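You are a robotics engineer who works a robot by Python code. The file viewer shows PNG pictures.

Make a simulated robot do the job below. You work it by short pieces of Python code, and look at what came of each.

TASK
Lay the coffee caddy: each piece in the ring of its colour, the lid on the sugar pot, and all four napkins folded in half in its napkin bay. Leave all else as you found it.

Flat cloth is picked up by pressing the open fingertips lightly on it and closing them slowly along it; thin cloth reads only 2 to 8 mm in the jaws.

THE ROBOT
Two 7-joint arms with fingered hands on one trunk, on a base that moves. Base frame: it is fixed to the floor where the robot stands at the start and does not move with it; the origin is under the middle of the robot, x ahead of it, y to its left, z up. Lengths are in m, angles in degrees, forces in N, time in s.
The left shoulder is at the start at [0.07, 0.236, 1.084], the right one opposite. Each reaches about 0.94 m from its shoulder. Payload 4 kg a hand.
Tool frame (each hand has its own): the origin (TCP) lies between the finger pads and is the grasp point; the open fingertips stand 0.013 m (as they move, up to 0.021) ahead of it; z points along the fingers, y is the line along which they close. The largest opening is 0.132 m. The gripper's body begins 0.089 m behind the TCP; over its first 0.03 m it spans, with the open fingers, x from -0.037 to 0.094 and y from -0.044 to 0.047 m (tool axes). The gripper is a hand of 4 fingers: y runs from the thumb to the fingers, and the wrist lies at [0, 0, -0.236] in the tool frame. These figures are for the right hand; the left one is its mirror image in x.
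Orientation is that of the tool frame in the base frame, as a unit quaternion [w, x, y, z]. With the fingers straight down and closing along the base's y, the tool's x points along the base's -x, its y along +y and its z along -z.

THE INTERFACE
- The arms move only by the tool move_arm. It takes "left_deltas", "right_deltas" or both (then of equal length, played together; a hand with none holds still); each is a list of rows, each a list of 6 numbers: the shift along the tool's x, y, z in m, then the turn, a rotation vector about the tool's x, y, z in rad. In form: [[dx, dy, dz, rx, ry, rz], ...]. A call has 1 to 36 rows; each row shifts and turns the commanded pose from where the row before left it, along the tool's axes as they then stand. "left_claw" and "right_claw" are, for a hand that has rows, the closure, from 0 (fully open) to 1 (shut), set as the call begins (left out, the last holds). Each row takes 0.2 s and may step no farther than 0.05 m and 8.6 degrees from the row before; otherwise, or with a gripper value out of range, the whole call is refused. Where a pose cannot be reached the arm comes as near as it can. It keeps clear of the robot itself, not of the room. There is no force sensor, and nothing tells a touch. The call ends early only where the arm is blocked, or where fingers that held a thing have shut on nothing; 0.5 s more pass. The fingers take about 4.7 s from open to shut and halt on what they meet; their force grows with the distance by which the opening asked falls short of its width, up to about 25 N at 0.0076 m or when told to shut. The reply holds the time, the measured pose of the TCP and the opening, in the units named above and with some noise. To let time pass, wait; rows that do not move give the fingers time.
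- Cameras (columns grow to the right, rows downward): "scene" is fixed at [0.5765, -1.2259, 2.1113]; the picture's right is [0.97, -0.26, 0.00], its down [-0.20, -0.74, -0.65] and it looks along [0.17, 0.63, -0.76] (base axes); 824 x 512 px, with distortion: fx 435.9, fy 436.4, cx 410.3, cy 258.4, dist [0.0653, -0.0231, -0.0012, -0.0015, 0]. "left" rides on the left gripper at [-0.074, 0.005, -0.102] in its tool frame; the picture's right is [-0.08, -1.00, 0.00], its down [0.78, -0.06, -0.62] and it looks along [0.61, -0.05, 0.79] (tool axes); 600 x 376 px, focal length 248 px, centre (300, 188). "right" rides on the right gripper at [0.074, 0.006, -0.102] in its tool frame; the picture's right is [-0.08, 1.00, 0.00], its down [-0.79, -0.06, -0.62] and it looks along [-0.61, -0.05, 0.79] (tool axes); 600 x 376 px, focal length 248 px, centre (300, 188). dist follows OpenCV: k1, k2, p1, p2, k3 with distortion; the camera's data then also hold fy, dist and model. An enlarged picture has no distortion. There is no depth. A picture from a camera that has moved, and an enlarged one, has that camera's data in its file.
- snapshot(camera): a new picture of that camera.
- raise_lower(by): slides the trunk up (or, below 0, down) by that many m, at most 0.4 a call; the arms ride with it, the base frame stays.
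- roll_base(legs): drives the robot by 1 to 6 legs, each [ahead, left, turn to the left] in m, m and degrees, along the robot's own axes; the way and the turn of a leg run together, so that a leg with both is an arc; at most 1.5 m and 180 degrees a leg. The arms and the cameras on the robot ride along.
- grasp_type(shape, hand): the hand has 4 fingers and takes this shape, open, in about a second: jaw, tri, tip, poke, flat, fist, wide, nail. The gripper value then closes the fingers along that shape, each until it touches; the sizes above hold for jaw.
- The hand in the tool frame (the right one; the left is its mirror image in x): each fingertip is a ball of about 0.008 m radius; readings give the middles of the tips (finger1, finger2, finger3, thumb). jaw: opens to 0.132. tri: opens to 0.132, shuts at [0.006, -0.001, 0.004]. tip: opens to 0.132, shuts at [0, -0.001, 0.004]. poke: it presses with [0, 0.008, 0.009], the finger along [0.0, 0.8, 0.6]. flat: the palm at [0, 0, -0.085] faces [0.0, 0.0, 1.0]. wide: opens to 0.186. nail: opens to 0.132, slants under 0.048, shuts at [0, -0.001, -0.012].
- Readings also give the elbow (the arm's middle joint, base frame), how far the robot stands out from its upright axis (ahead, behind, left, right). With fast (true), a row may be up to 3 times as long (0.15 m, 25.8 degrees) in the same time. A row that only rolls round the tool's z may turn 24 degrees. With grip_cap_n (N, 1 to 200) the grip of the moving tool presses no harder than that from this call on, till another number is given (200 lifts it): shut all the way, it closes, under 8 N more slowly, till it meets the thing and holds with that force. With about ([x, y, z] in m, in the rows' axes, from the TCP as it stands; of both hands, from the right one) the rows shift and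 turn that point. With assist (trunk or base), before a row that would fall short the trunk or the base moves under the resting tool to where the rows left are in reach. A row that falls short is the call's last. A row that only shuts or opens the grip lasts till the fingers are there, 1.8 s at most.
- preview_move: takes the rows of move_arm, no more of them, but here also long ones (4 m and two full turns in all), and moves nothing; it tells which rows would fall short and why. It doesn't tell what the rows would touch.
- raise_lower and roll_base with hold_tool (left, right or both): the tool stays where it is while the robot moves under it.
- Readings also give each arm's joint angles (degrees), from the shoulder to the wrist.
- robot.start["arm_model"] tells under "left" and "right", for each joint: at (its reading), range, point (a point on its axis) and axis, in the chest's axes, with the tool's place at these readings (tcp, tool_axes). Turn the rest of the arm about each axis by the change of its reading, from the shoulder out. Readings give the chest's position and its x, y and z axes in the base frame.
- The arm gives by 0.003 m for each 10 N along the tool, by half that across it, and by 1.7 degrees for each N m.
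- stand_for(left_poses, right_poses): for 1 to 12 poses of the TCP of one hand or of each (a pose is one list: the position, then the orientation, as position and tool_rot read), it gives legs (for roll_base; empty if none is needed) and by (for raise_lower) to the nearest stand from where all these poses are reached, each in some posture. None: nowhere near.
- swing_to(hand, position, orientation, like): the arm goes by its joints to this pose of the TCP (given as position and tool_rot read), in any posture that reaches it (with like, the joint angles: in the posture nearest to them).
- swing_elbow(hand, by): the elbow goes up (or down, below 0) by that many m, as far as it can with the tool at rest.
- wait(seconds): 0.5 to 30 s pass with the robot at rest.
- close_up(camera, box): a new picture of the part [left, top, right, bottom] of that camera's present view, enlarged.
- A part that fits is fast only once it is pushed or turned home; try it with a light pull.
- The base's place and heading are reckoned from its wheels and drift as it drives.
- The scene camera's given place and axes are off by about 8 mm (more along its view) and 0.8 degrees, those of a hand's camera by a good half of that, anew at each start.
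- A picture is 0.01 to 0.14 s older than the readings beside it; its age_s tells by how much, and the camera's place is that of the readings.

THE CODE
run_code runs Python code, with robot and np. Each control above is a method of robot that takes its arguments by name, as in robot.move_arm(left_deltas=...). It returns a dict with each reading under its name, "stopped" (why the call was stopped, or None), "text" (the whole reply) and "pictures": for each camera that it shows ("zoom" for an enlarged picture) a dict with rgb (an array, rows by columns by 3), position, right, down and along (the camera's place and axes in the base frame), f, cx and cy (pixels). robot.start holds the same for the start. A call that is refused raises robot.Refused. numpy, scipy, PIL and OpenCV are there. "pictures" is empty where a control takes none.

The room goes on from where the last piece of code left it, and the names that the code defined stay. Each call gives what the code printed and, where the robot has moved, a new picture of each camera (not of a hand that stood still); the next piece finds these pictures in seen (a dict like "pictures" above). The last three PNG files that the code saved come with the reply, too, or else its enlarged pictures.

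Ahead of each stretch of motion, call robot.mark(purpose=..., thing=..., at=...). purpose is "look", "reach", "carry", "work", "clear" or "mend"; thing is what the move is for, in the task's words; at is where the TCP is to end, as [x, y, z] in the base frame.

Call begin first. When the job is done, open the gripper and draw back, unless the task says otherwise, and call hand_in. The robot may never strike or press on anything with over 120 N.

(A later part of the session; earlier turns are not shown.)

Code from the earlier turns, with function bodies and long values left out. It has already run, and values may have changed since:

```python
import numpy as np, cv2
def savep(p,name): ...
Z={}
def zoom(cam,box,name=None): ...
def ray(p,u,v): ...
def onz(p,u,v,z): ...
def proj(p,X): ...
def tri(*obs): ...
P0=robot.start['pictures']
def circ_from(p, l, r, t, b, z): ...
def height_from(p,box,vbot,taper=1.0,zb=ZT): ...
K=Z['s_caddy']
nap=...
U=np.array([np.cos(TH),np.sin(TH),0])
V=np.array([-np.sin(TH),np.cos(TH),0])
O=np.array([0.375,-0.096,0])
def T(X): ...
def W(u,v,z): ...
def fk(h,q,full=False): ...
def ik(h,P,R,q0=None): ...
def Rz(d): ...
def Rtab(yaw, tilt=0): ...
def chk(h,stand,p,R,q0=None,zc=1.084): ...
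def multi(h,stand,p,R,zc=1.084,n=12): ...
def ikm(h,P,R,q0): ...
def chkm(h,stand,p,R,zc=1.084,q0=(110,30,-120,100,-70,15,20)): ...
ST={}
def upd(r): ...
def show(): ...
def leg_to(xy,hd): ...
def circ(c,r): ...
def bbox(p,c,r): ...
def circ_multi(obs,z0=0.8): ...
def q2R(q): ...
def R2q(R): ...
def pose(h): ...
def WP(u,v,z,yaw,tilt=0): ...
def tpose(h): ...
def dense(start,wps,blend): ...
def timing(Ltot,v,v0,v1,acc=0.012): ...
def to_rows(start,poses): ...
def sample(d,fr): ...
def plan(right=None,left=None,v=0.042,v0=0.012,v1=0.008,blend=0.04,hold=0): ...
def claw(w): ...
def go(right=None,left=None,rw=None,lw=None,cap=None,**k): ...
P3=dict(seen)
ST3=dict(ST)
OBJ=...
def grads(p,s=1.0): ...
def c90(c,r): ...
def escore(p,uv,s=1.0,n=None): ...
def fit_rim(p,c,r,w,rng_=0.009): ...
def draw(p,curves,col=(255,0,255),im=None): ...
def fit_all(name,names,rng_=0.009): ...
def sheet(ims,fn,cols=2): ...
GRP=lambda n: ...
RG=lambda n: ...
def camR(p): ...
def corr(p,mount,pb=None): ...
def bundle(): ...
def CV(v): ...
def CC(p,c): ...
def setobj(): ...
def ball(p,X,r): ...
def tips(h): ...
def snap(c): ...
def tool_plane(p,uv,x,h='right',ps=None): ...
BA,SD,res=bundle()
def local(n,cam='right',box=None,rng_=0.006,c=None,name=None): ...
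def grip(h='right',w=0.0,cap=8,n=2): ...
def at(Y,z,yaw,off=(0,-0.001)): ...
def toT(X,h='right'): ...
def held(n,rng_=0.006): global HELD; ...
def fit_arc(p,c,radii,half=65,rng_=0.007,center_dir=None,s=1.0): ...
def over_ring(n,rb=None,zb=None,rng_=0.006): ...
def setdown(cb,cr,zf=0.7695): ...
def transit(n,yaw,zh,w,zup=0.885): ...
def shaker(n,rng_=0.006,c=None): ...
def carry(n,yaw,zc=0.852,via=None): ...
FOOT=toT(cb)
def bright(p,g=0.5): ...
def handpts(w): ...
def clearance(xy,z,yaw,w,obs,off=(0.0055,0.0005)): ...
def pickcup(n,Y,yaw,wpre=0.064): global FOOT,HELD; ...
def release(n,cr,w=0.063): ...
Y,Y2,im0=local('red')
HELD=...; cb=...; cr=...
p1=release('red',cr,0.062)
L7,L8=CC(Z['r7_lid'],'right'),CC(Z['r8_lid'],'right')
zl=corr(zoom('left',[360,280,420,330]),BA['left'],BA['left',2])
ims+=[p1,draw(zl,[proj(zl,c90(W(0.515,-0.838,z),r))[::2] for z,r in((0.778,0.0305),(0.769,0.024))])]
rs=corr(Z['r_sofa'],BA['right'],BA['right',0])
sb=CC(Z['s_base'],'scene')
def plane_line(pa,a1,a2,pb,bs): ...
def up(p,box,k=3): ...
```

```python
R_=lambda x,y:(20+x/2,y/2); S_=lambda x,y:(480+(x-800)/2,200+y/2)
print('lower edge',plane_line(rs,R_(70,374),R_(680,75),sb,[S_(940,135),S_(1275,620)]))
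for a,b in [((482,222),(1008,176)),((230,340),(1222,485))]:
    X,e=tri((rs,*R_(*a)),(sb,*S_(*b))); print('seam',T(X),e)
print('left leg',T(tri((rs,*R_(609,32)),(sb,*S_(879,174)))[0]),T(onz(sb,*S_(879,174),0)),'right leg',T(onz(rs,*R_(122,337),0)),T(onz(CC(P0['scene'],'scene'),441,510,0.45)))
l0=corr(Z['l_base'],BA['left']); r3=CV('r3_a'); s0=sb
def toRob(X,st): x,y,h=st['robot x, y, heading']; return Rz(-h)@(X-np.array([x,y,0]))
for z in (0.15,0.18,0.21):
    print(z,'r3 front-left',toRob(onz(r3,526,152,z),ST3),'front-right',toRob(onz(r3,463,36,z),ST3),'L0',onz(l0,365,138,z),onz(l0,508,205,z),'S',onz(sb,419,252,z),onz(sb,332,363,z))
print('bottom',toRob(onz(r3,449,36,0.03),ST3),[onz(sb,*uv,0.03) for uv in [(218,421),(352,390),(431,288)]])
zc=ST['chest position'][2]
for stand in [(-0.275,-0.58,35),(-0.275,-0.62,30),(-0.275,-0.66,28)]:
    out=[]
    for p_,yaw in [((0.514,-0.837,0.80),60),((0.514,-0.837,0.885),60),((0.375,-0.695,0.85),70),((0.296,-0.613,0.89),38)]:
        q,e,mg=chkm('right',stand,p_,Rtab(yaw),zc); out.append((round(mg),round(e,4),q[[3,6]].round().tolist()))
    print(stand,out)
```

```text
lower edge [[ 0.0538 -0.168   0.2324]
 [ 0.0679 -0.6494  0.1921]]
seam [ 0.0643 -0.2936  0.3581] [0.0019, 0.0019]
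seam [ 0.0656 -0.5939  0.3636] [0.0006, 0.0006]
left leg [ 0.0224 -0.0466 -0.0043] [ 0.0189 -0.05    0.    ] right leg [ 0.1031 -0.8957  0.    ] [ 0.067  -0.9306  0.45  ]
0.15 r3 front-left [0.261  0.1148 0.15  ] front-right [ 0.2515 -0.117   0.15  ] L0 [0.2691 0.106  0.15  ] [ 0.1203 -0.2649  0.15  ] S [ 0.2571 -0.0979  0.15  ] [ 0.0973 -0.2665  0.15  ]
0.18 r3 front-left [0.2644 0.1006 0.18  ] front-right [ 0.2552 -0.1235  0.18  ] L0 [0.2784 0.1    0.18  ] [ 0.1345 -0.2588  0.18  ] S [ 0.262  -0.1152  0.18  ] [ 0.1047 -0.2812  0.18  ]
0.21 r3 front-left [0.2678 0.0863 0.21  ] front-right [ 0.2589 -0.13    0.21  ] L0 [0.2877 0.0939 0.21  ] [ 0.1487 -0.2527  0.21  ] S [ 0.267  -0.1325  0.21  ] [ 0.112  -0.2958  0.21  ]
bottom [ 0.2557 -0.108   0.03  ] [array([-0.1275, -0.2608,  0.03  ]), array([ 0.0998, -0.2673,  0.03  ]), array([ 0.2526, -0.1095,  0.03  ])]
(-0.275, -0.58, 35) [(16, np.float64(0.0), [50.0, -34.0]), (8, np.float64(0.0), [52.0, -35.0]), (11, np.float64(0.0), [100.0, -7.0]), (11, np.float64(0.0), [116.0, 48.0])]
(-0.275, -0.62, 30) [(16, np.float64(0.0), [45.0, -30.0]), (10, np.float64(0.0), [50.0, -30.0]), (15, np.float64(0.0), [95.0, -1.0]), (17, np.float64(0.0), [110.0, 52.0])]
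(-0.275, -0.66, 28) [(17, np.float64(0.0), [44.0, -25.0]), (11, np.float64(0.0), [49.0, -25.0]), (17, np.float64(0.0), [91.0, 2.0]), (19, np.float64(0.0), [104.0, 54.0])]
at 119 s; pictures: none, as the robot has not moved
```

```python
OBJ['lid']=[0.5138,-0.837,0.780,0.0304,0.0015]
robot.mark(purpose='reach',thing='lid',at=W(0.5138,-0.837,0.802).tolist())
P,R=pose('right'); u,v,_=T(P)
go(right=[(W(u,v,0.888),R),WP(0.335,-0.655,0.892,45)],v=0.03,v0=0.014,blend=0.02)
leg=leg_to(W(-0.267,-0.64,0),20.5+28); print(leg)
r=upd(robot.roll_base(legs=[leg],hold_tool='right')); print(r['text']); print(tpose('right'),T([*ST['robot x, y, heading'][:2],0]))
```

```text
right n 7 [ 0.336  -0.6554  0.8914] yaw 45.1 z [-0.002 -0.    -1.   ] err mm [ 1.  -0.4 -0.6] w 0.0608 q [108.0, 11.0, -124.0, 66.0, -69.0, 28.0, 9.0]
[0.01880758880440825, -0.12792140411306413, 28.5]
t: 125.8
left_position: [0.6277, -0.2583, 0.9415]
left_tool_rot: [0.001, 0.936, -0.351, 0.001]
left_width: 0.1318
left_shape: jaw
left_fingertips: [[-0.0231, 0.0739, 0.0045], [-0.0008, 0.0737, 0.0058], [0.023, 0.0745, 0.0041], [0.0, -0.0751, 0.0044]]
left_joint angles: [116.3, 23.1, -119.3, 89.2, -71.7, 24.3, -25.5]
left_elbow: [0.3411, -0.2819, 1.3178]
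right_position: [0.9211, -0.5968, 0.8908]
right_tool_rot: [-0.003, -0.54, 0.842, 0.003]
right_width: 0.0608
right_shape: jaw
right_fingertips: [[0.0236, 0.0391, 0.0049], [0.0, 0.0389, 0.0054], [-0.023, 0.038, 0.0048], [0.0003, -0.04, 0.0023]]
right_joint angles: [114.0, 47.7, -120.7, 103.5, -73.9, 12.8, 36.3]
right_elbow: [0.9101, -0.877, 1.274]
trunk travel left (down, up): [-0.665, 0.275]
robot x, y, heading: [0.35, -0.7882, 48.1]
stands out: [0.67, 0.29, 0.42, 0.56]
chest position: [0.3551, -0.7884, 1.1851]
chest axes: [[0.666, 0.746, -0.0041], [-0.746, 0.666, 0.001], [0.0035, 0.0024, 1.0]]
(array([ 0.3361, -0.6603,  0.8908]), 'yaw 44.8', 'z', array([-0.007,  0.005, -1.   ])) [-0.2658 -0.6396  0.    ]
at 126 s; pictures: scene, right, left
```

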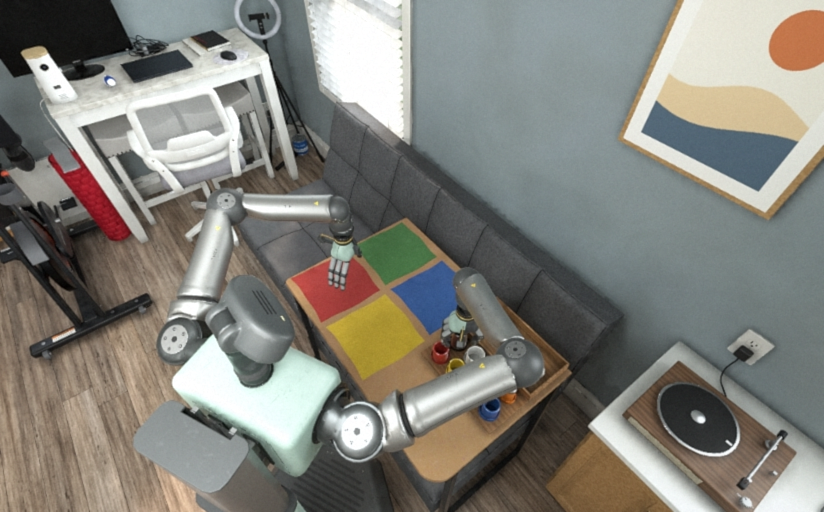

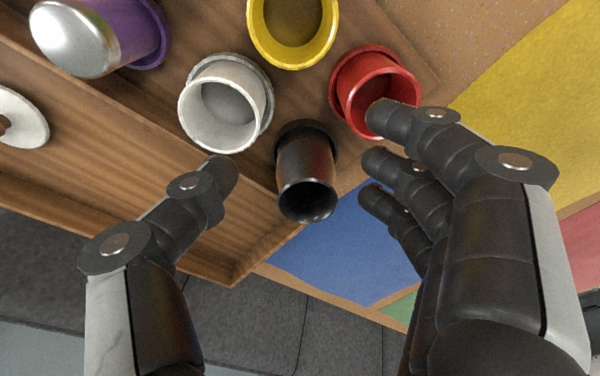

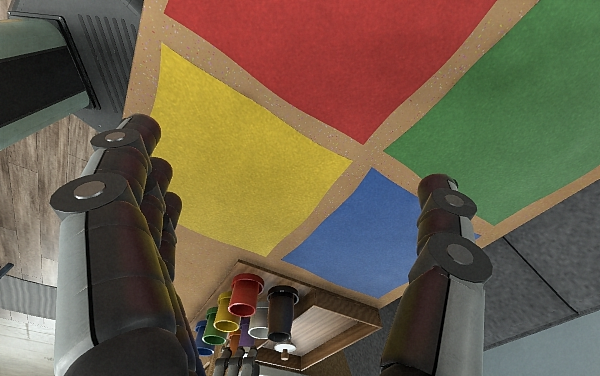

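```python
P9=dict(seen); ST9=dict(ST)
Y,Y2,im=local('white',rng_=0.012); d=Y[:2]-np.array(OBJ['white'][:2]); print('shift',d)
POT=Y.copy()
OBJ['lid'][:2]=np.array(OBJ['lid'][:2])+d
o=OBJ['lid']
go(right=[at(o,0.885,78,(0,0)),at(o,0.838,78,(0,0))],rw=0.040,v=0.04,blend=0.035)
Y,Y2,im2=local('lid',rng_=0.008)
p=CC(zoom('right',[240,50,360,170]),'right')
im3=draw(p,[proj(p,c90(W(Y[0],Y[1],z),r))[::2] for z,r in((0.780,0.0304),(0.803,0.0105))])
sheet([im,im2,im3],'o1.png')
```

```text
white right at z [ 0.3766 -0.7009  0.8195] by size [ 0.3755 -0.7009  0.8215] sc 5.7
shift [ 0.0014 -0.006 ]
right n 12 [ 0.5144 -0.8418  0.8399] yaw 77.9 z [ 0.004 -0.003 -1.   ] err mm [-0.8  1.2  1.9] w 0.041 q [104.0, 48.0, -131.0, 56.0, -69.0, 24.0, -41.0]
lid right at z [ 0.5136 -0.8405  0.78  ] by size [ 0.5135 -0.8406  0.7803] sc 4.2
at 129 s; pictures: scene, right, o1.png
```

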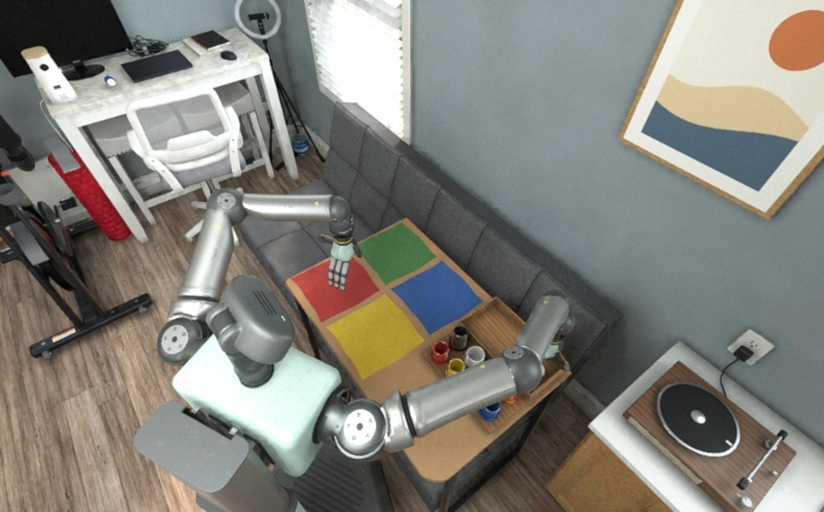

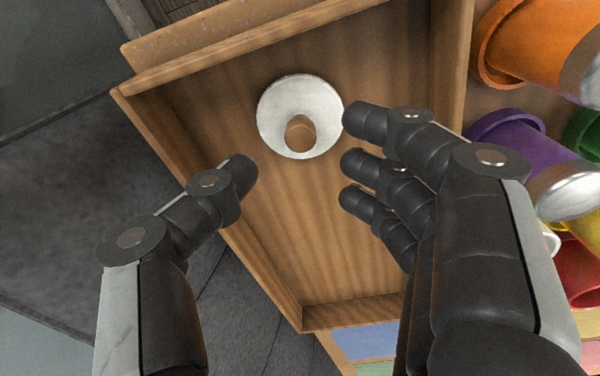

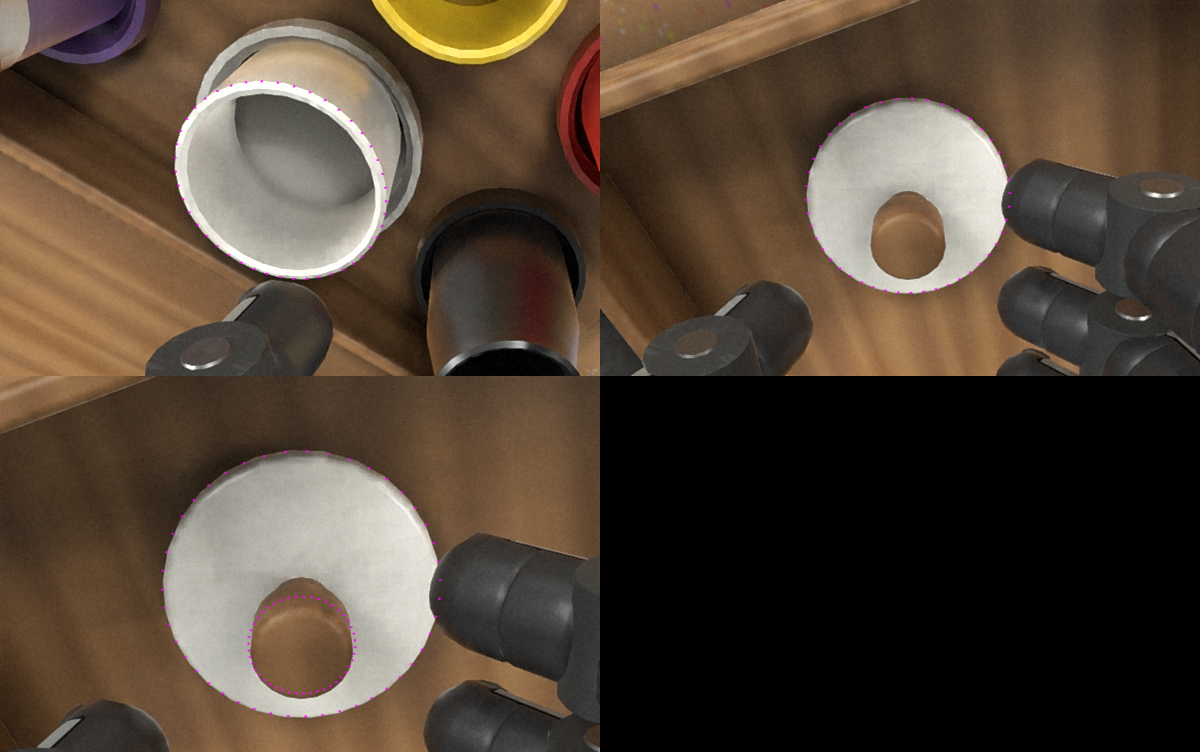

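```python
OBJ['lid'][:2]=Y[:2]
go(right=[at(Y,0.8025,78,(0,0.0005))],rw=0.032,v=0.011,v1=0.006,cap=8)
Y,Y2,im1=local('lid',rng_=0.005); print(toT(W(*Y)))
grip(w=0.013,cap=5,n=1)
Y,Y2,im2=local('lid',rng_=0.008); print(toT(W(*Y)))
zl=zoom('left',[255,320,335,376])
sheet([im1,im2,zl['rgb']],'o1.png')
```

```text
right n 4 [ 0.5143 -0.8408  0.802 ] yaw 78.1 z [-0.009  0.004 -1.   ] err mm [ 0.3 -0.2 -0.5] w 0.0304 q [96.0, 47.0, -125.0, 51.0, -68.0, 22.0, -44.0]
lid right at z [ 0.5133 -0.84    0.78  ] by size [ 0.5131 -0.8408  0.7815] sc 3.0
[-0.0005  0.001   0.022 ]
right w 0.0164 [[0.0225, 0.0125, 0.0035], [0.0, 0.0173, 0.0053], [-0.023, 0.0151, 0.0042], [0.0001, -0.0153, 0.0038]] [ 0.5141 -0.841   0.8021] yaw 78.1 z [-0.006  0.003 -1.   ] t 131.8
lid right at z [ 0.5127 -0.8398  0.78  ] by size [ 0.5123 -0.841   0.7823] sc 2.8
[-0.0009  0.0016  0.0221]
at 132 s; pictures: scene, right, o1.png
```

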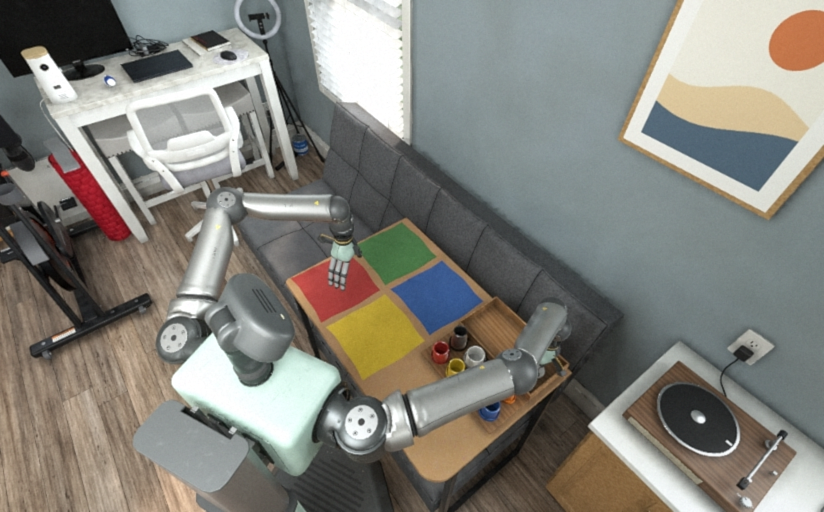

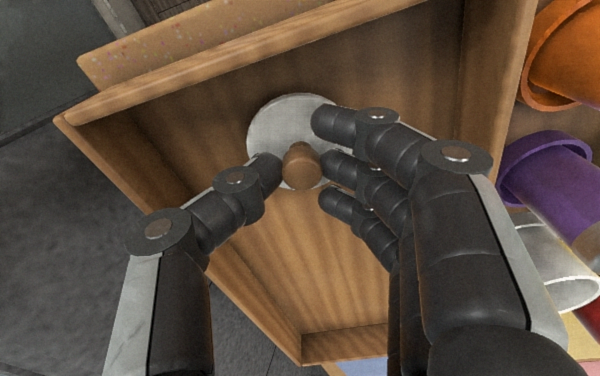

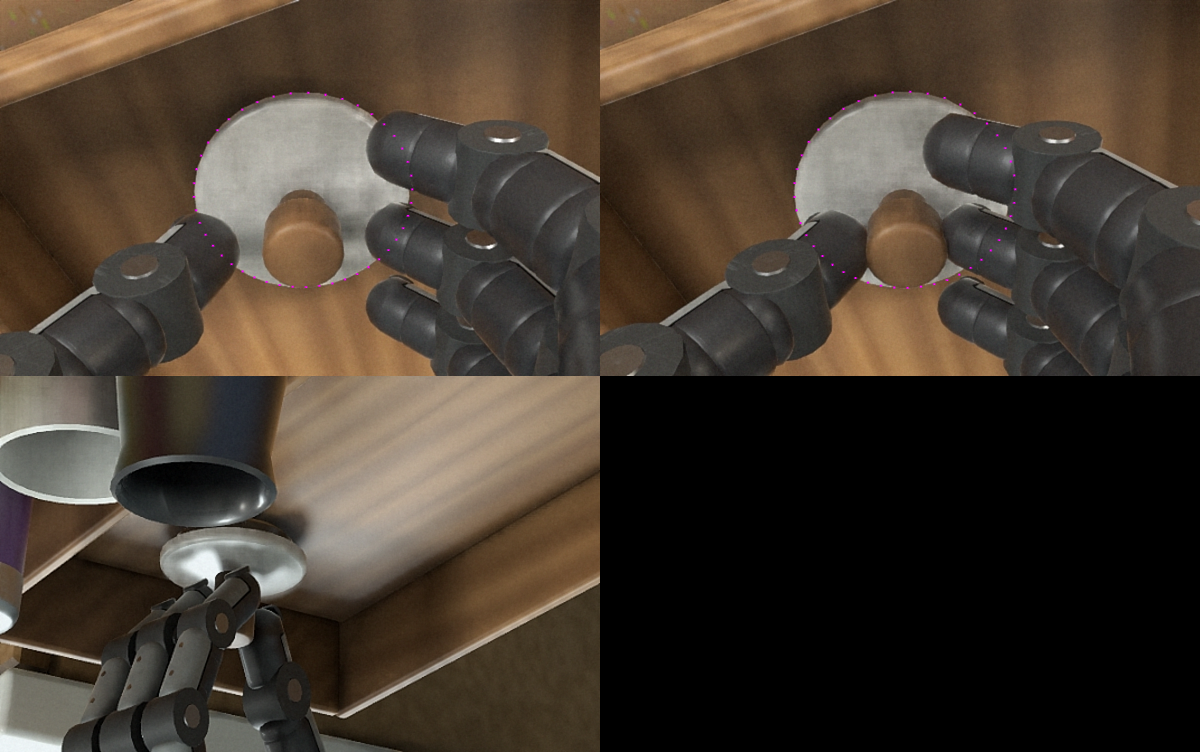

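```python
HELD=toT(W(*Y))
robot.mark(purpose='carry',thing='lid',at=W(POT[0],POT[1],0.846).tolist())
P,R=pose('right'); u,v,_=T(P)
go(right=[(W(u,v,0.886),R),at(POT,0.886,82,HELD[:2]),at(POT,0.864,82,HELD[:2])],v=0.032,v0=0.006,v1=0.006,blend=0.025)
P,R=pose('right')
p=CC(zoom('right',[230,40,370,210]),'right')
cl,s1,c1=fit_arc(p,P+R@HELD,[0.0304],half=80,rng_=0.005)
cp,s2,c2=fit_arc(p,W(*POT),[0.029,0.026],half=70,rng_=0.004)
print('lid',T(cl),toT(cl),s1,'pot',T(cp),s2,(T(cp)-T(cl))*1000)
zl=zoom('left',[225,305,305,376]); zs=zoom('scene',[450,325,510,385])
sheet([draw(p,[*c1,*c2]),zl['rgb'],zs['rgb']],'o1.png')
```

```text
right n 13 [ 0.3772 -0.7016  0.8634] yaw 81.8 z [ 0.  0. -1.] err mm [-0.8  0.3 -0.6] w 0.016 q [109.0, 52.0, -119.0, 96.0, -75.0, 10.0, -12.0]
lid [ 0.3768 -0.7014  0.8413] [-0.0001  0.0004  0.0221] 5.536627370177401 pot [ 0.3753 -0.6985  0.8195] 3.9685137235935053 [ -1.4667   2.9065 -21.7869]
at 135 s; pictures: scene, right, o1.png
```

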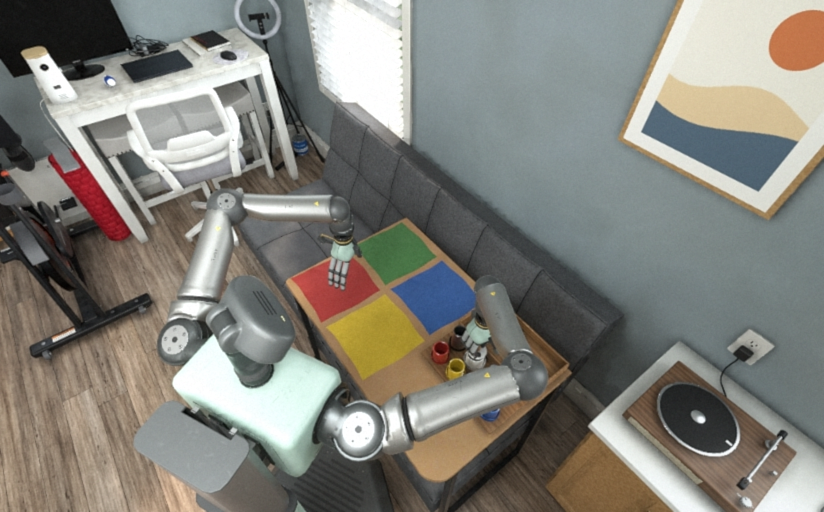

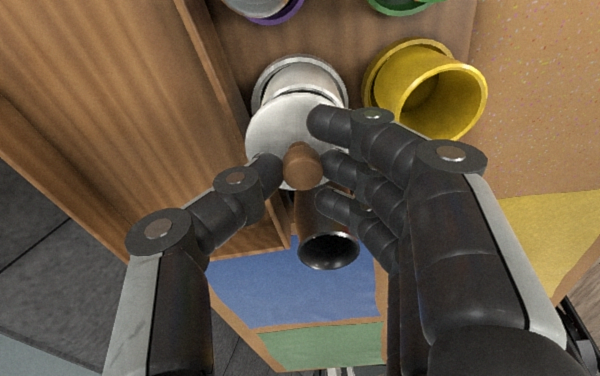

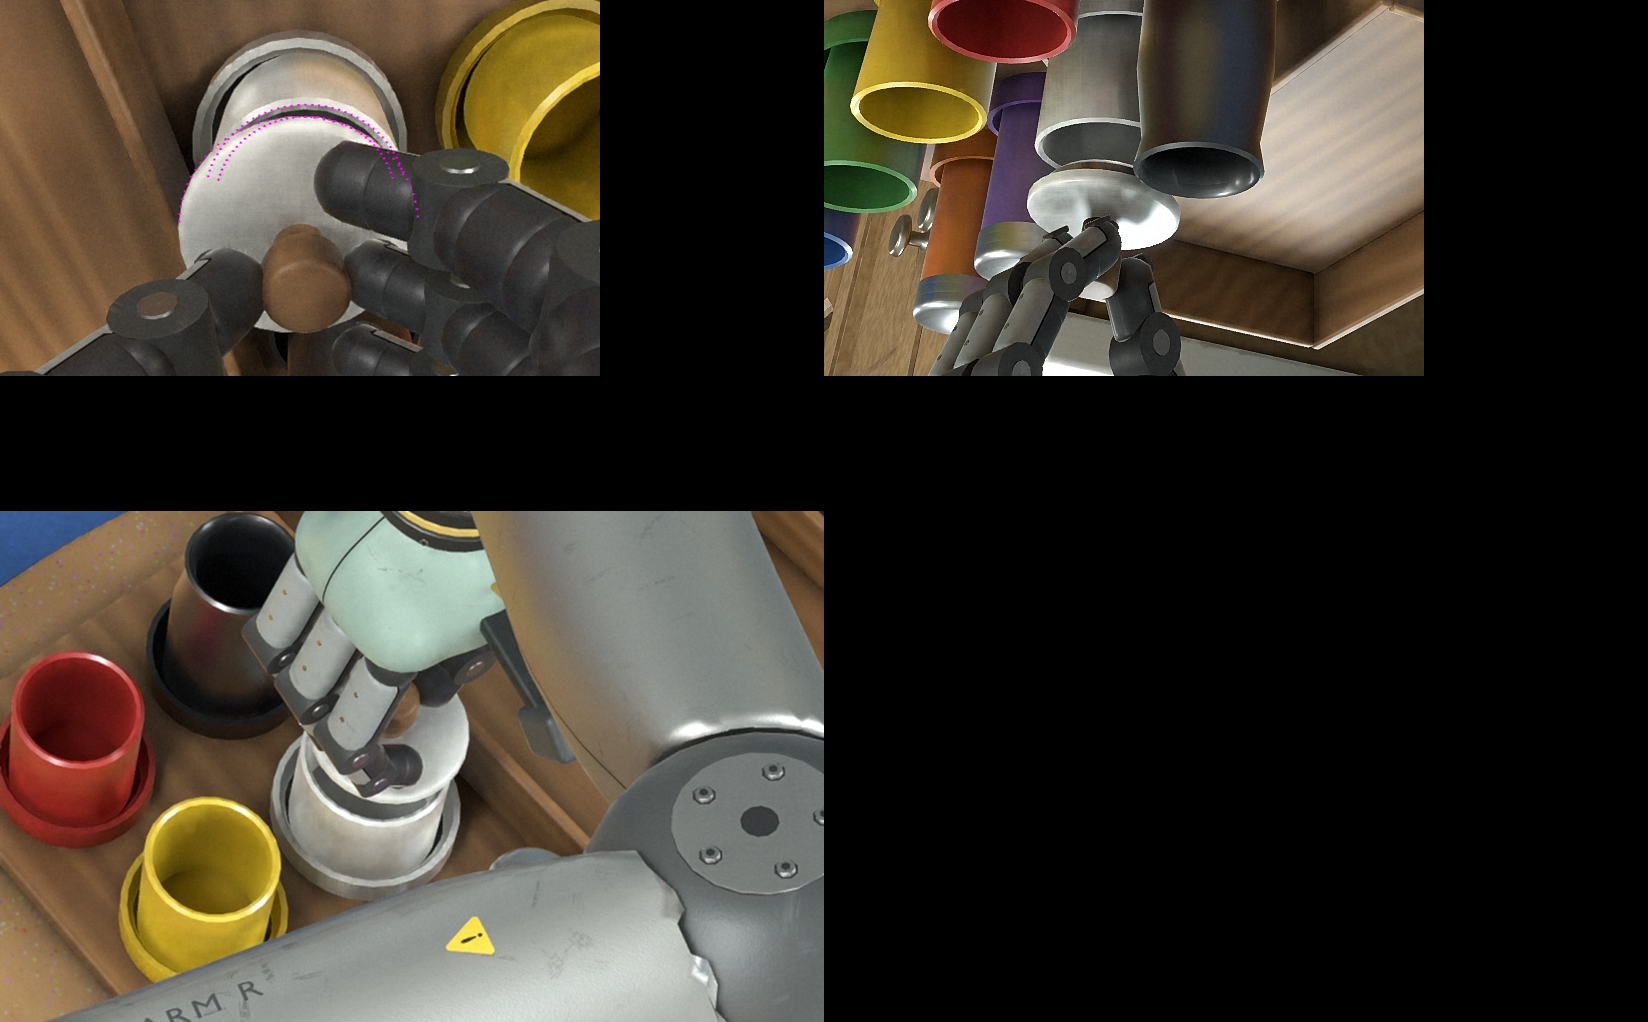

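```python
p=CC(zoom('right',[255,60,345,125]),'right')
cp,s2,c2=fit_arc(p,W(0.3755,-0.7005,0.8195),[0.029],half=55,rng_=0.0012)
cp2,s3,c3=fit_arc(p,W(0.3755,-0.7005,0.8195),[0.029,0.026],half=25,rng_=0.0012)
cl,s1,c1=fit_arc(p,cl,[0.0304],half=70,rng_=0.002)
print(T(cp),T(cp2),T(cl),(T(cp)-T(cl))*1000)
sheet([draw(p,[*c1,*c2,c3[1]])],'o1.png')
```

```text
[ 0.3748 -0.7004  0.8195] [ 0.3751 -0.7003  0.8195] [ 0.3765 -0.7013  0.8413] [ -1.7499   0.9058 -21.7869]
at 135 s; pictures: o1.png
```

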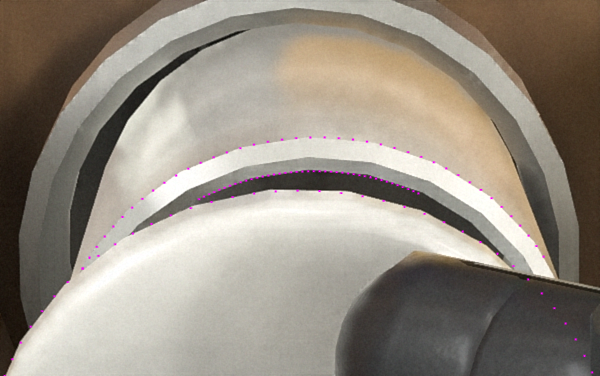

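```python
P,R=pose('right'); d=cp-cl; d[2]=0
go(right=[(P+d+[0,0,-0.006],R),(P+d+[0,0,0.8445-P[2]],R)],v=0.005,v0=0.005,v1=0.003,blend=0.002)
p=CC(zoom('right',[230,40,370,210]),'right'); P,R=pose('right')
cl2,s1,c1=fit_arc(p,P+R@HELD,[0.0304],half=80,rng_=0.003); print(T(cl2),toT(cl2))
zl=zoom('left',[235,305,295,355]); zs=zoom('scene',[455,335,495,375])
sheet([draw(p,c1),zl['rgb'],zs['rgb']],'o1.png')
```

```text
right n 4 [ 0.3752 -0.7003  0.8452] yaw 81.8 z [ 0.001  0.003 -1.   ] err mm [-0.2  0.5  0.7] w 0.0137 q [107.0, 51.0, -120.0, 96.0, -73.0, 9.0, -11.0]
[ 0.3747 -0.6989  0.8231] [-0.0012  0.0007  0.0221]
at 136 s; pictures: scene, right, o1.png
```

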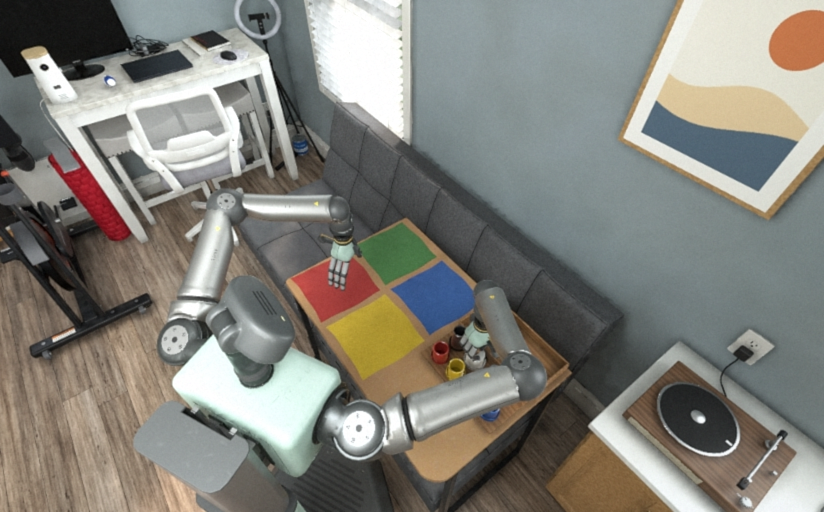

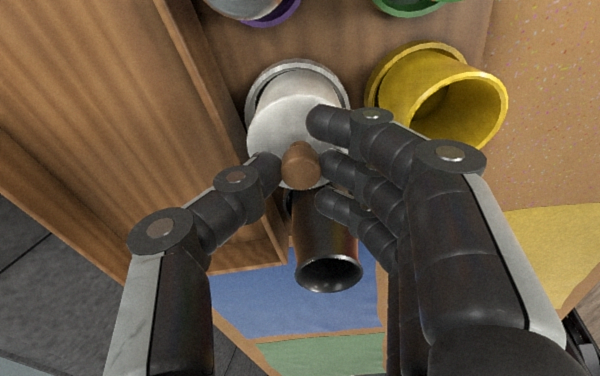

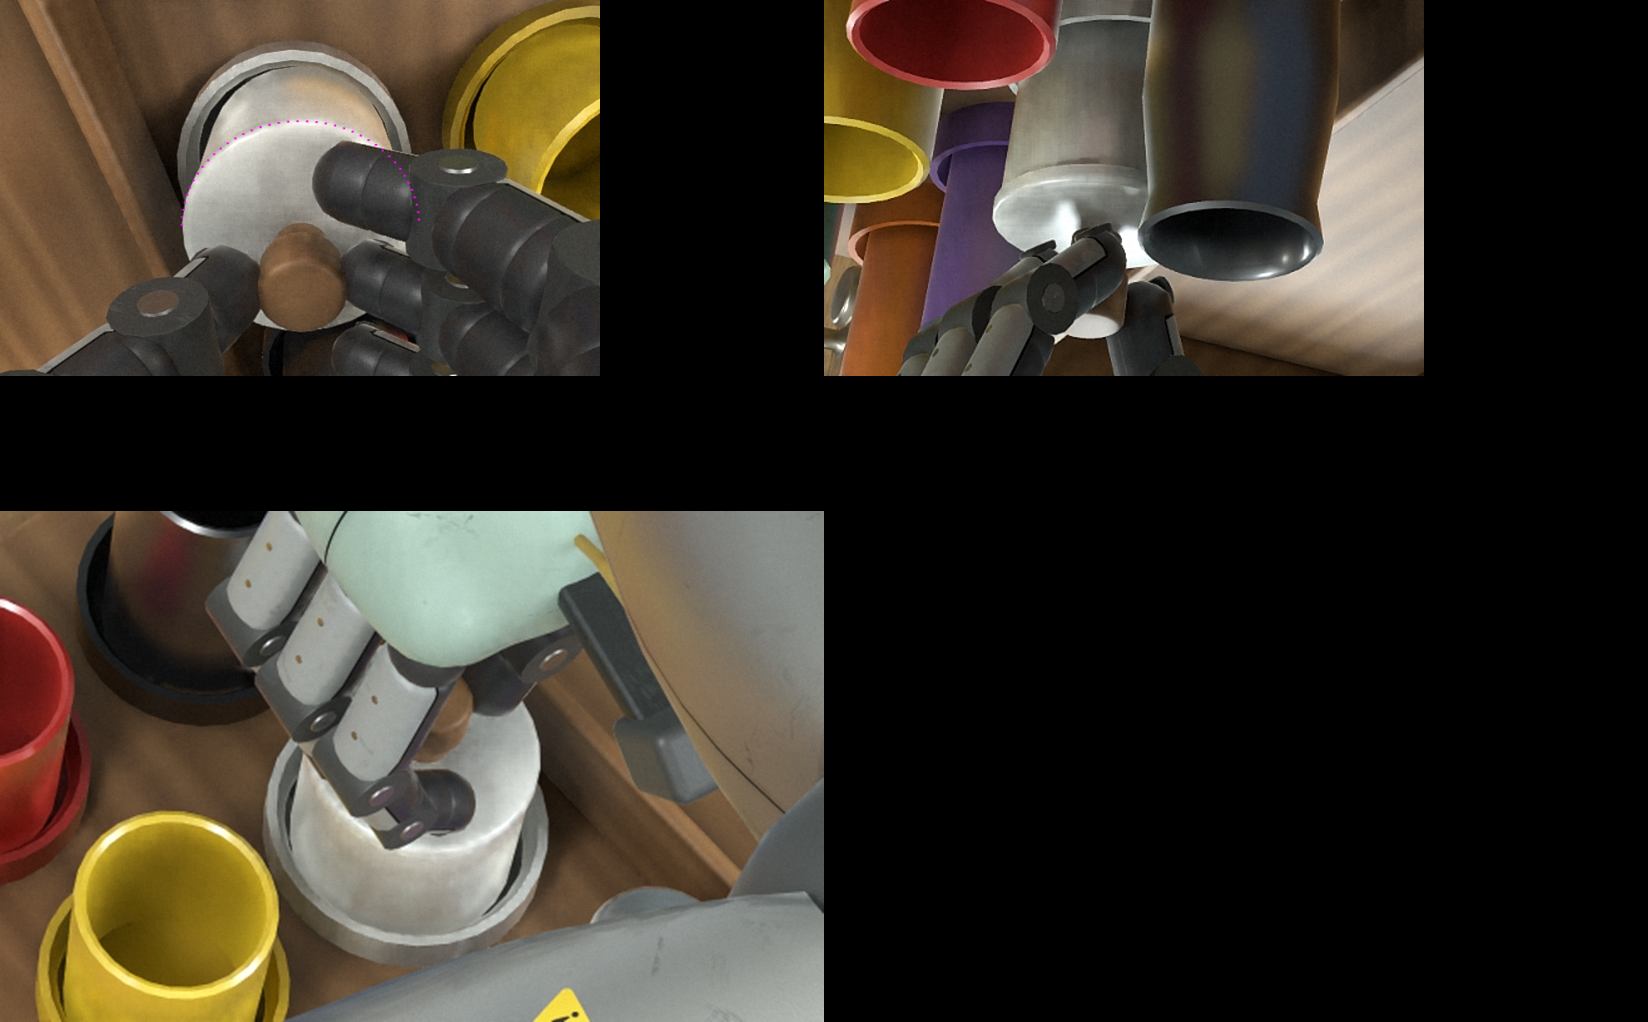

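```python
robot.mark(purpose='clear',thing='lid',at=(pose('right')[0]+[0,0,0.06]).tolist())
grip(w=0.040,cap=8,n=1)
zs=zoom('scene',[455,335,495,375]); zl=zoom('left',[235,305,295,355]); sheet([zs['rgb'],zl['rgb']],'o1.png')
Sn=CC(Z['s_nap'],'scene')
for n,c in nap.items(): print(n,T(np.array([onz(Sn,*uv,0.760) for uv in c]))[:,:2].round(4).tolist())
Kc=CC(K,'scene')
for n,uv in [('nl in',(297,110)),('fl in',(418,29)),('fr in',(656,253)),('nr in',(536,356))]: print(n,T(onz(Kc,*uv,0.801)))
l9=corr(P9['left'],BA['left'])
QL=(116,23,-120,70,-71,24,-26); QR=(105,25,-125,70,-68,25,-50)
def both(stand,u,vc,z,tilt,zc,d=0.095):
    o=[]
    for h,s,q0 in(('left',1,QL),('right',-1,QR)):
        q,e,mg=chkm(h,stand,(u,vc+s*d,z),Rtab(90,tilt),zc,q0); o.append('%d/%d%s'%(mg,q[3],'' if e<0.0005 else '!%.0f'%(e*1000)))
    return ' '.join(o)
for zc in(1.05,1.10,1.15):
    print('zc',zc)
    print('  blue',both((-0.235,-0.40,0),0.445,-0.402,0.772,0,zc),'| yellow',both((-0.235,-0.40,0),0.166,-0.407,0.772,0,zc),both((-0.235,-0.5,0),0.166,-0.407,0.772,0,zc),'| green',both((-0.235,-0.205,0),0.44,-0.125,0.772,0,zc),'|',both((-0.245,-0.2,5),0.44,-0.125,0.772,0,zc),'|',both((-0.262,-0.125,0),0.44,-0.125,0.772,0,zc))
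    b=(-0.235,-0.715,0)
    print('  carry',[both(b,0.45,-0.728,0.98,t,zc) for t in(10,20)],'touch',[both(b,0.44,-0.728,0.885,t,zc) for t in(0,10,20)],'end',[both(b,0.555,-0.728,0.79,t,zc) for t in(22,26,30,35)])
```

```text
right w 0.0402 [[0.0229, 0.0282, 0.0045], [-0.0006, 0.0273, 0.0061], [-0.023, 0.0281, 0.0048], [0.0, -0.0304, 0.0035]] [ 0.3751 -0.7002  0.8452] yaw 81.8 z [ 0.001  0.003 -1.   ] t 137.5
red [[0.0365, -0.0065], [0.2869, -0.0095], [0.2854, -0.2572], [0.0347, -0.2542]]
green [[0.3175, -0.0023], [0.5653, -0.006], [0.5629, -0.2543], [0.316, -0.2517]]
blue [[0.3191, -0.2793], [0.5704, -0.2829], [0.5701, -0.5286], [0.3201, -0.525]]
yellow [[0.04, -0.2822], [0.2899, -0.2854], [0.2912, -0.5311], [0.0398, -0.5299]]
nl in [ 0.424 -0.567  0.801]
fl in [ 0.5935 -0.5655  0.801 ]
fr in [ 0.5972 -0.8892  0.801 ]
nr in [ 0.4302 -0.894   0.801 ]
zc 1.05
  blue 15/47 15/48 | yellow 18/125 17/126 13/130 23/116 | green 16/56 9/36 | 11/36 14/45 | 6/30 7/30
  carry ['11/52 12/55', '15/69 16/72'] touch ['7/43 9/48', '15/65 15/67', '22/80 18/81'] end ['20/34 23/42', '24/47 25/51', '27/55 27/58', '29/62 30/65']
zc 1.1
  blue 16/44 17/45 | yellow 20/123 19/124 15/128 22/114 | green 17/55 9/33 | 13/33 15/42 | 7/27 9/27
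  carry ['16/58 15/61', '18/74 16/76'] touch ['12/47 13/51', '17/67 18/70', '21/81 21/83'] end ['20/33 25/39', '25/44 27/49', '28/52 30/56', '31/60 33/63']
zc 1.15
  blue 17/39 17/40 | yellow 21/120 18/121 18/125 20/111 | green 19/51 7/28 | 12/27 15/35 | 4/24 5/24
  carry ['14/61 17/65', '18/76 18/79'] touch ['15/48 15/52', '19/67 21/70', '20/80 24/83'] end ['18/29 24/35', '25/40 29/45', '29/48 32/53', '32/56 33/60']
at 138 s; pictures: scene, right, o1.png
```

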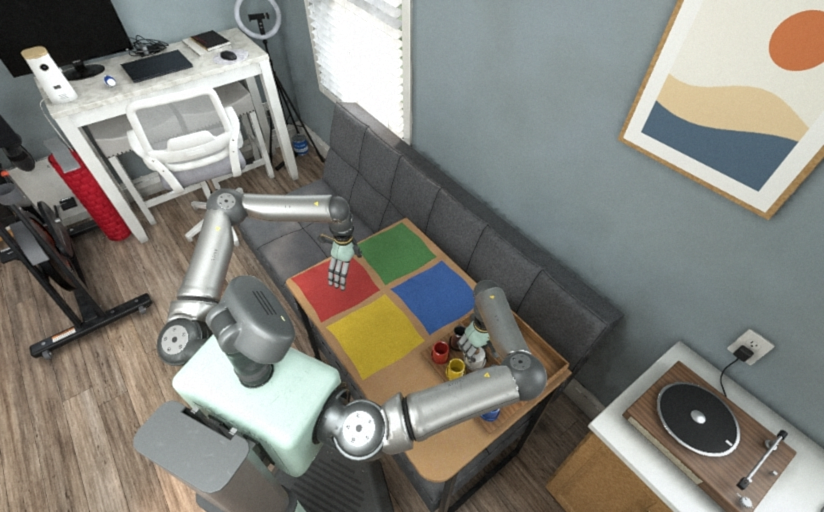

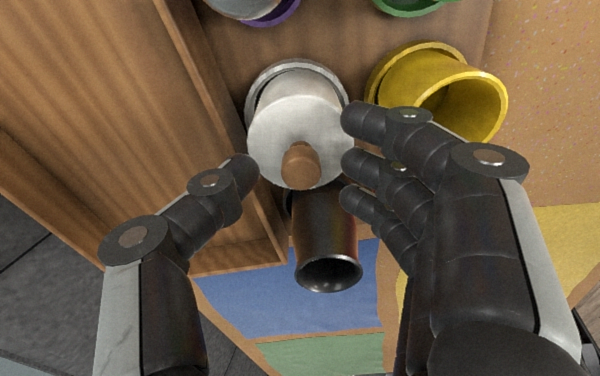

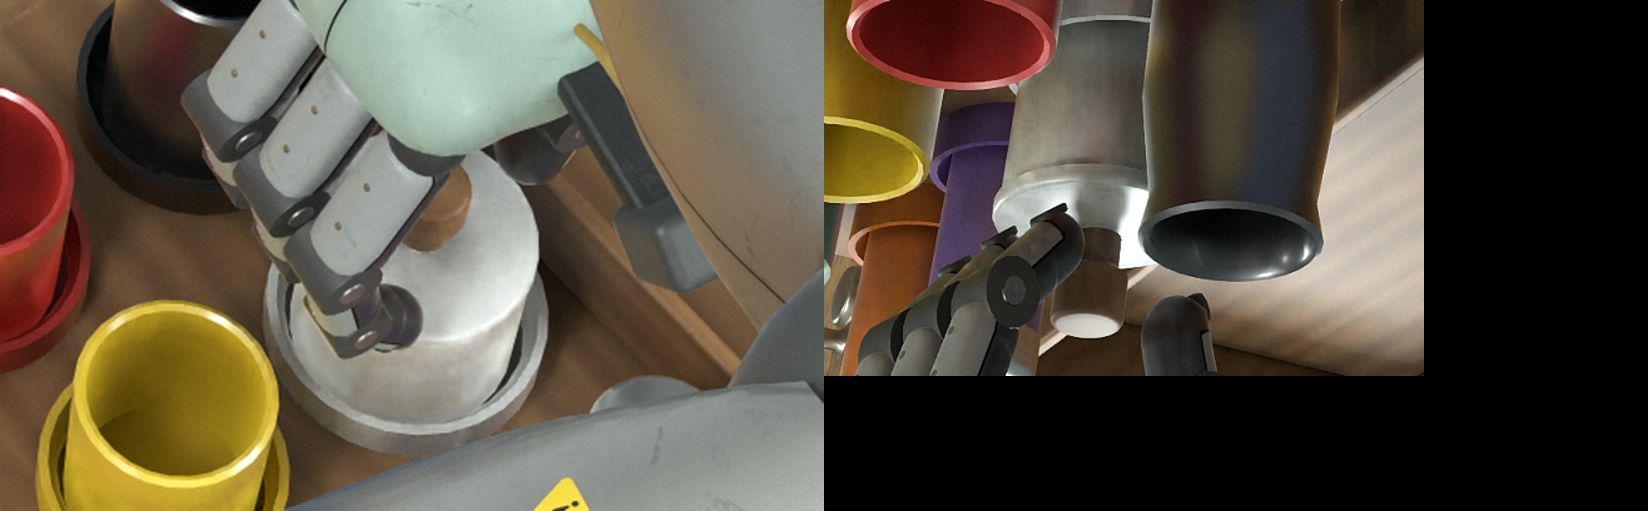

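```python
NAP={n:T(np.array([onz(Sn,*uv,0.760) for uv in c]))[:,:2] for n,c in nap.items()}
DV=0.093
def pair(u,vc,z,tilt=0,d=DV,skew=0.0):
    return dict(left=WP(u+skew,vc+d,z,90,tilt),right=WP(u-skew,vc-d,z,90,tilt))
def go2(ws,**k): return go(left=[w['left'] for w in ws],right=[w['right'] for w in ws],**k)
def before(ps,stand):
    """pose now that the base move to stand will carry to ps"""
    x,y,h=ST['robot x, y, heading']; b=W(stand[0],stand[1],0); Rr=Rz(h-(20.5+stand[2]))
    return (np.array([x,y,0])+Rr@(ps[0]-b),Rr@ps[1])
def drive(stand,**k):
    leg=leg_to(W(stand[0],stand[1],0),20.5+stand[2]); r=upd(robot.roll_base(legs=[leg],**k))
    print('base',T([*ST['robot x, y, heading'][:2],0])[:2],'hd %.1f'%(ST['robot x, y, heading'][2]-20.5),'t',ST['t'],'w',ST['left_width'],ST['right_width']); return r
c=NAP['yellow'].mean(0); print(c)
stand=(-0.243,-0.45,0); tg=pair(c[0],c[1],0.925)
robot.mark(purpose='reach',thing='yellow napkin',at=pair(c[0],c[1],0.771)['right'][0].tolist())
P,R=pose('right')
rw_=[(P+[0,0,0.06],R),before(tg['right'],stand)]; lw_=[before(tg['left'],stand)]
a=plan(right=rw_,left=lw_); pv=robot.preview_move(**a); print(pv['text'])
```

```text
[ 0.1652 -0.4071]
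every row is in reach
left fingertips at the last pose, as now bent (base frame): [[0.455, -0.434, 0.919], [0.472, -0.449, 0.919], [0.49, -0.465, 0.919], [0.573, -0.337, 0.92]]
right fingertips at the last pose, as now bent (base frame): [[0.659, -0.555, 0.917], [0.641, -0.54, 0.916], [0.624, -0.524, 0.917], [0.68, -0.496, 0.919]]
at 138 s; pictures: scene
```

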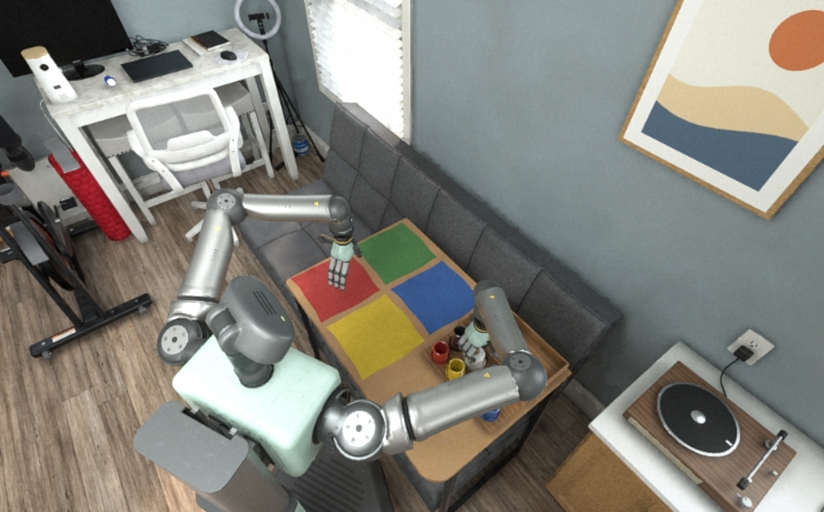

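```python
go(right=rw_,left=lw_,lw=0.045,rw=0.045,cap=20,v=0.04,blend=0.03)
drive(stand)
r=upd(robot.raise_lower(by=-0.06))
print(tpose('left'),tpose('right'),ST['chest position'])
```

```text
right n 14 [ 0.1189 -0.4953  0.9224] yaw 117.8 z [ 0.003 -0.005 -1.   ] err mm [-0.3 -0.4 -2.6] w 0.0449 q [116.0, 19.0, -109.0, 121.0, -69.0, 16.0, 11.0]
left n 14 [ 0.0323 -0.3291  0.9247] yaw 117.4 z [ 0.007 -0.004 -1.   ] err mm [-0.7  0.9 -0.3] w 0.0437 q [121.0, 34.0, -115.0, 129.0, -68.0, 15.0, 2.0]
base [-0.243  -0.4457] hd 0.8 t 143.5 w 0.0437 0.0449
(array([ 0.165 , -0.3064,  0.865 ]), 'yaw 90.3', 'z', array([ 0.005, -0.007, -1.   ])) (array([ 0.1666, -0.4936,  0.8629]), 'yaw 90.7', 'z', array([ 0.   , -0.007, -1.   ])) [0.3079, -0.6004, 1.1248]
at 145 s; pictures: scene, right, left
```

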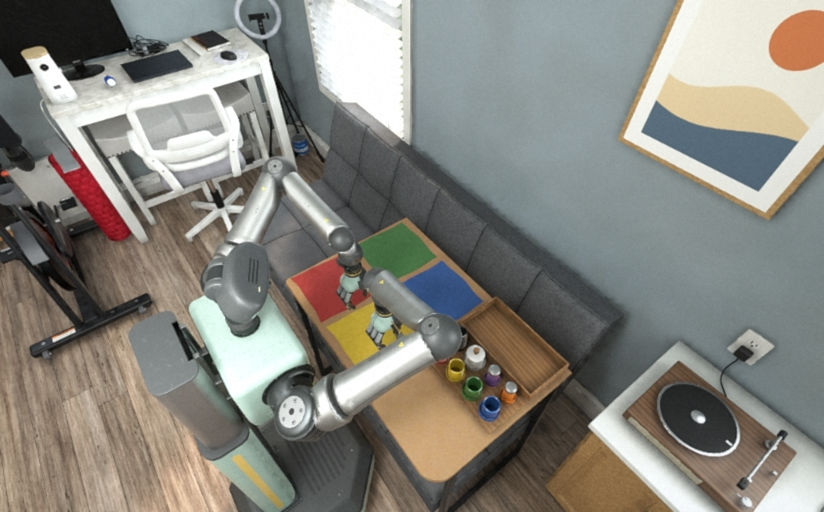

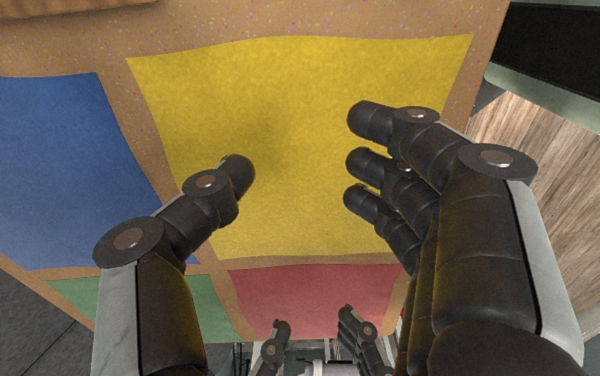

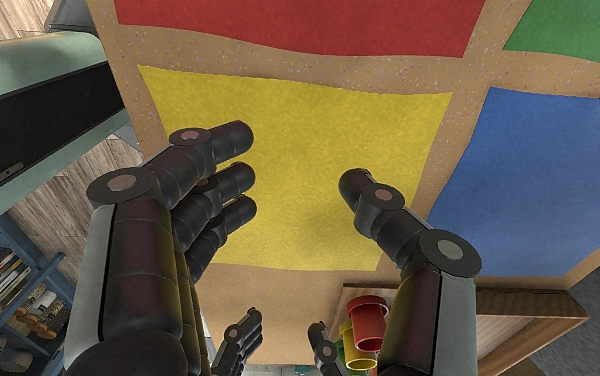

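```python
def topdown(p,u0,u1,v0,v1,z=0.760,res=0.0006,grid=0.05):
    # picture: right = -v, up = +u
    vs=np.arange(v1,v0,-res); us=np.arange(u1,u0,-res); VV,UU=np.meshgrid(vs,us)
    X=O+UU.reshape(-1,1)*U+VV.reshape(-1,1)*V+[0,0,z]; uv=proj(p,X).reshape(*UU.shape,2).astype(np.float32)
    uv[(((X-p['position'])@p['along'])<0.01).reshape(UU.shape)]=-10
    im=cv2.remap(np.asarray(p['rgb']).astype(np.uint8),uv[...,0]-.5,uv[...,1]-.5,cv2.INTER_LINEAR)
    if grid:
        for g in np.arange(np.ceil(u0/grid)*grid,u1,grid):
            y=int((u1-g)/res); im[y:y+1,::4]=255; cv2.putText(im,'%.2f'%g,(2,y-2),0,0.4,(255,255,255),1)
        for g in np.arange(np.ceil(v0/grid)*grid,v1,grid):
            x=int((v1-g)/res); im[::4,x:x+1]=255; cv2.putText(im,'%.2f'%g,(x+2,12),0,0.4,(255,255,255),1)
    return im
pr,pl=CC(seen['right'],'right'),CC(seen['left'],'left')
print('right cam',T(onz(pr,126,58,0.760)),T(onz(pr,473,33,0.760)),'left cam',T(onz(pl,137,65,0.760)),T(onz(pl,453,92,0.760)))
print(NAP['yellow'])
ims=[topdown(pl,0,0.35,-0.58,-0.23),topdown(pr,0,0.35,-0.58,-0.23)]
p=CC(zoom('left',[180,100,400,240]),'left'); ims.append(draw(p,[ball(p,X,0.008)[::3] for X in tips('left')]))
p=CC(zoom('left',[200,290,350,376]),'left'); ims.append(draw(p,[ball(p,X,0.008)[::3] for X in tips('right')]))
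sheet(ims,'o1.png')
```

```text
right cam [ 0.2929 -0.5324  0.76  ] [ 0.0403 -0.5317  0.76  ] left cam [ 0.039  -0.2847  0.76  ] [ 0.2898 -0.2847  0.76  ]
[[ 0.04   -0.2822]
 [ 0.2899 -0.2854]
 [ 0.2912 -0.5311]
 [ 0.0398 -0.5299]]
at 145 s; pictures: o1.png
```

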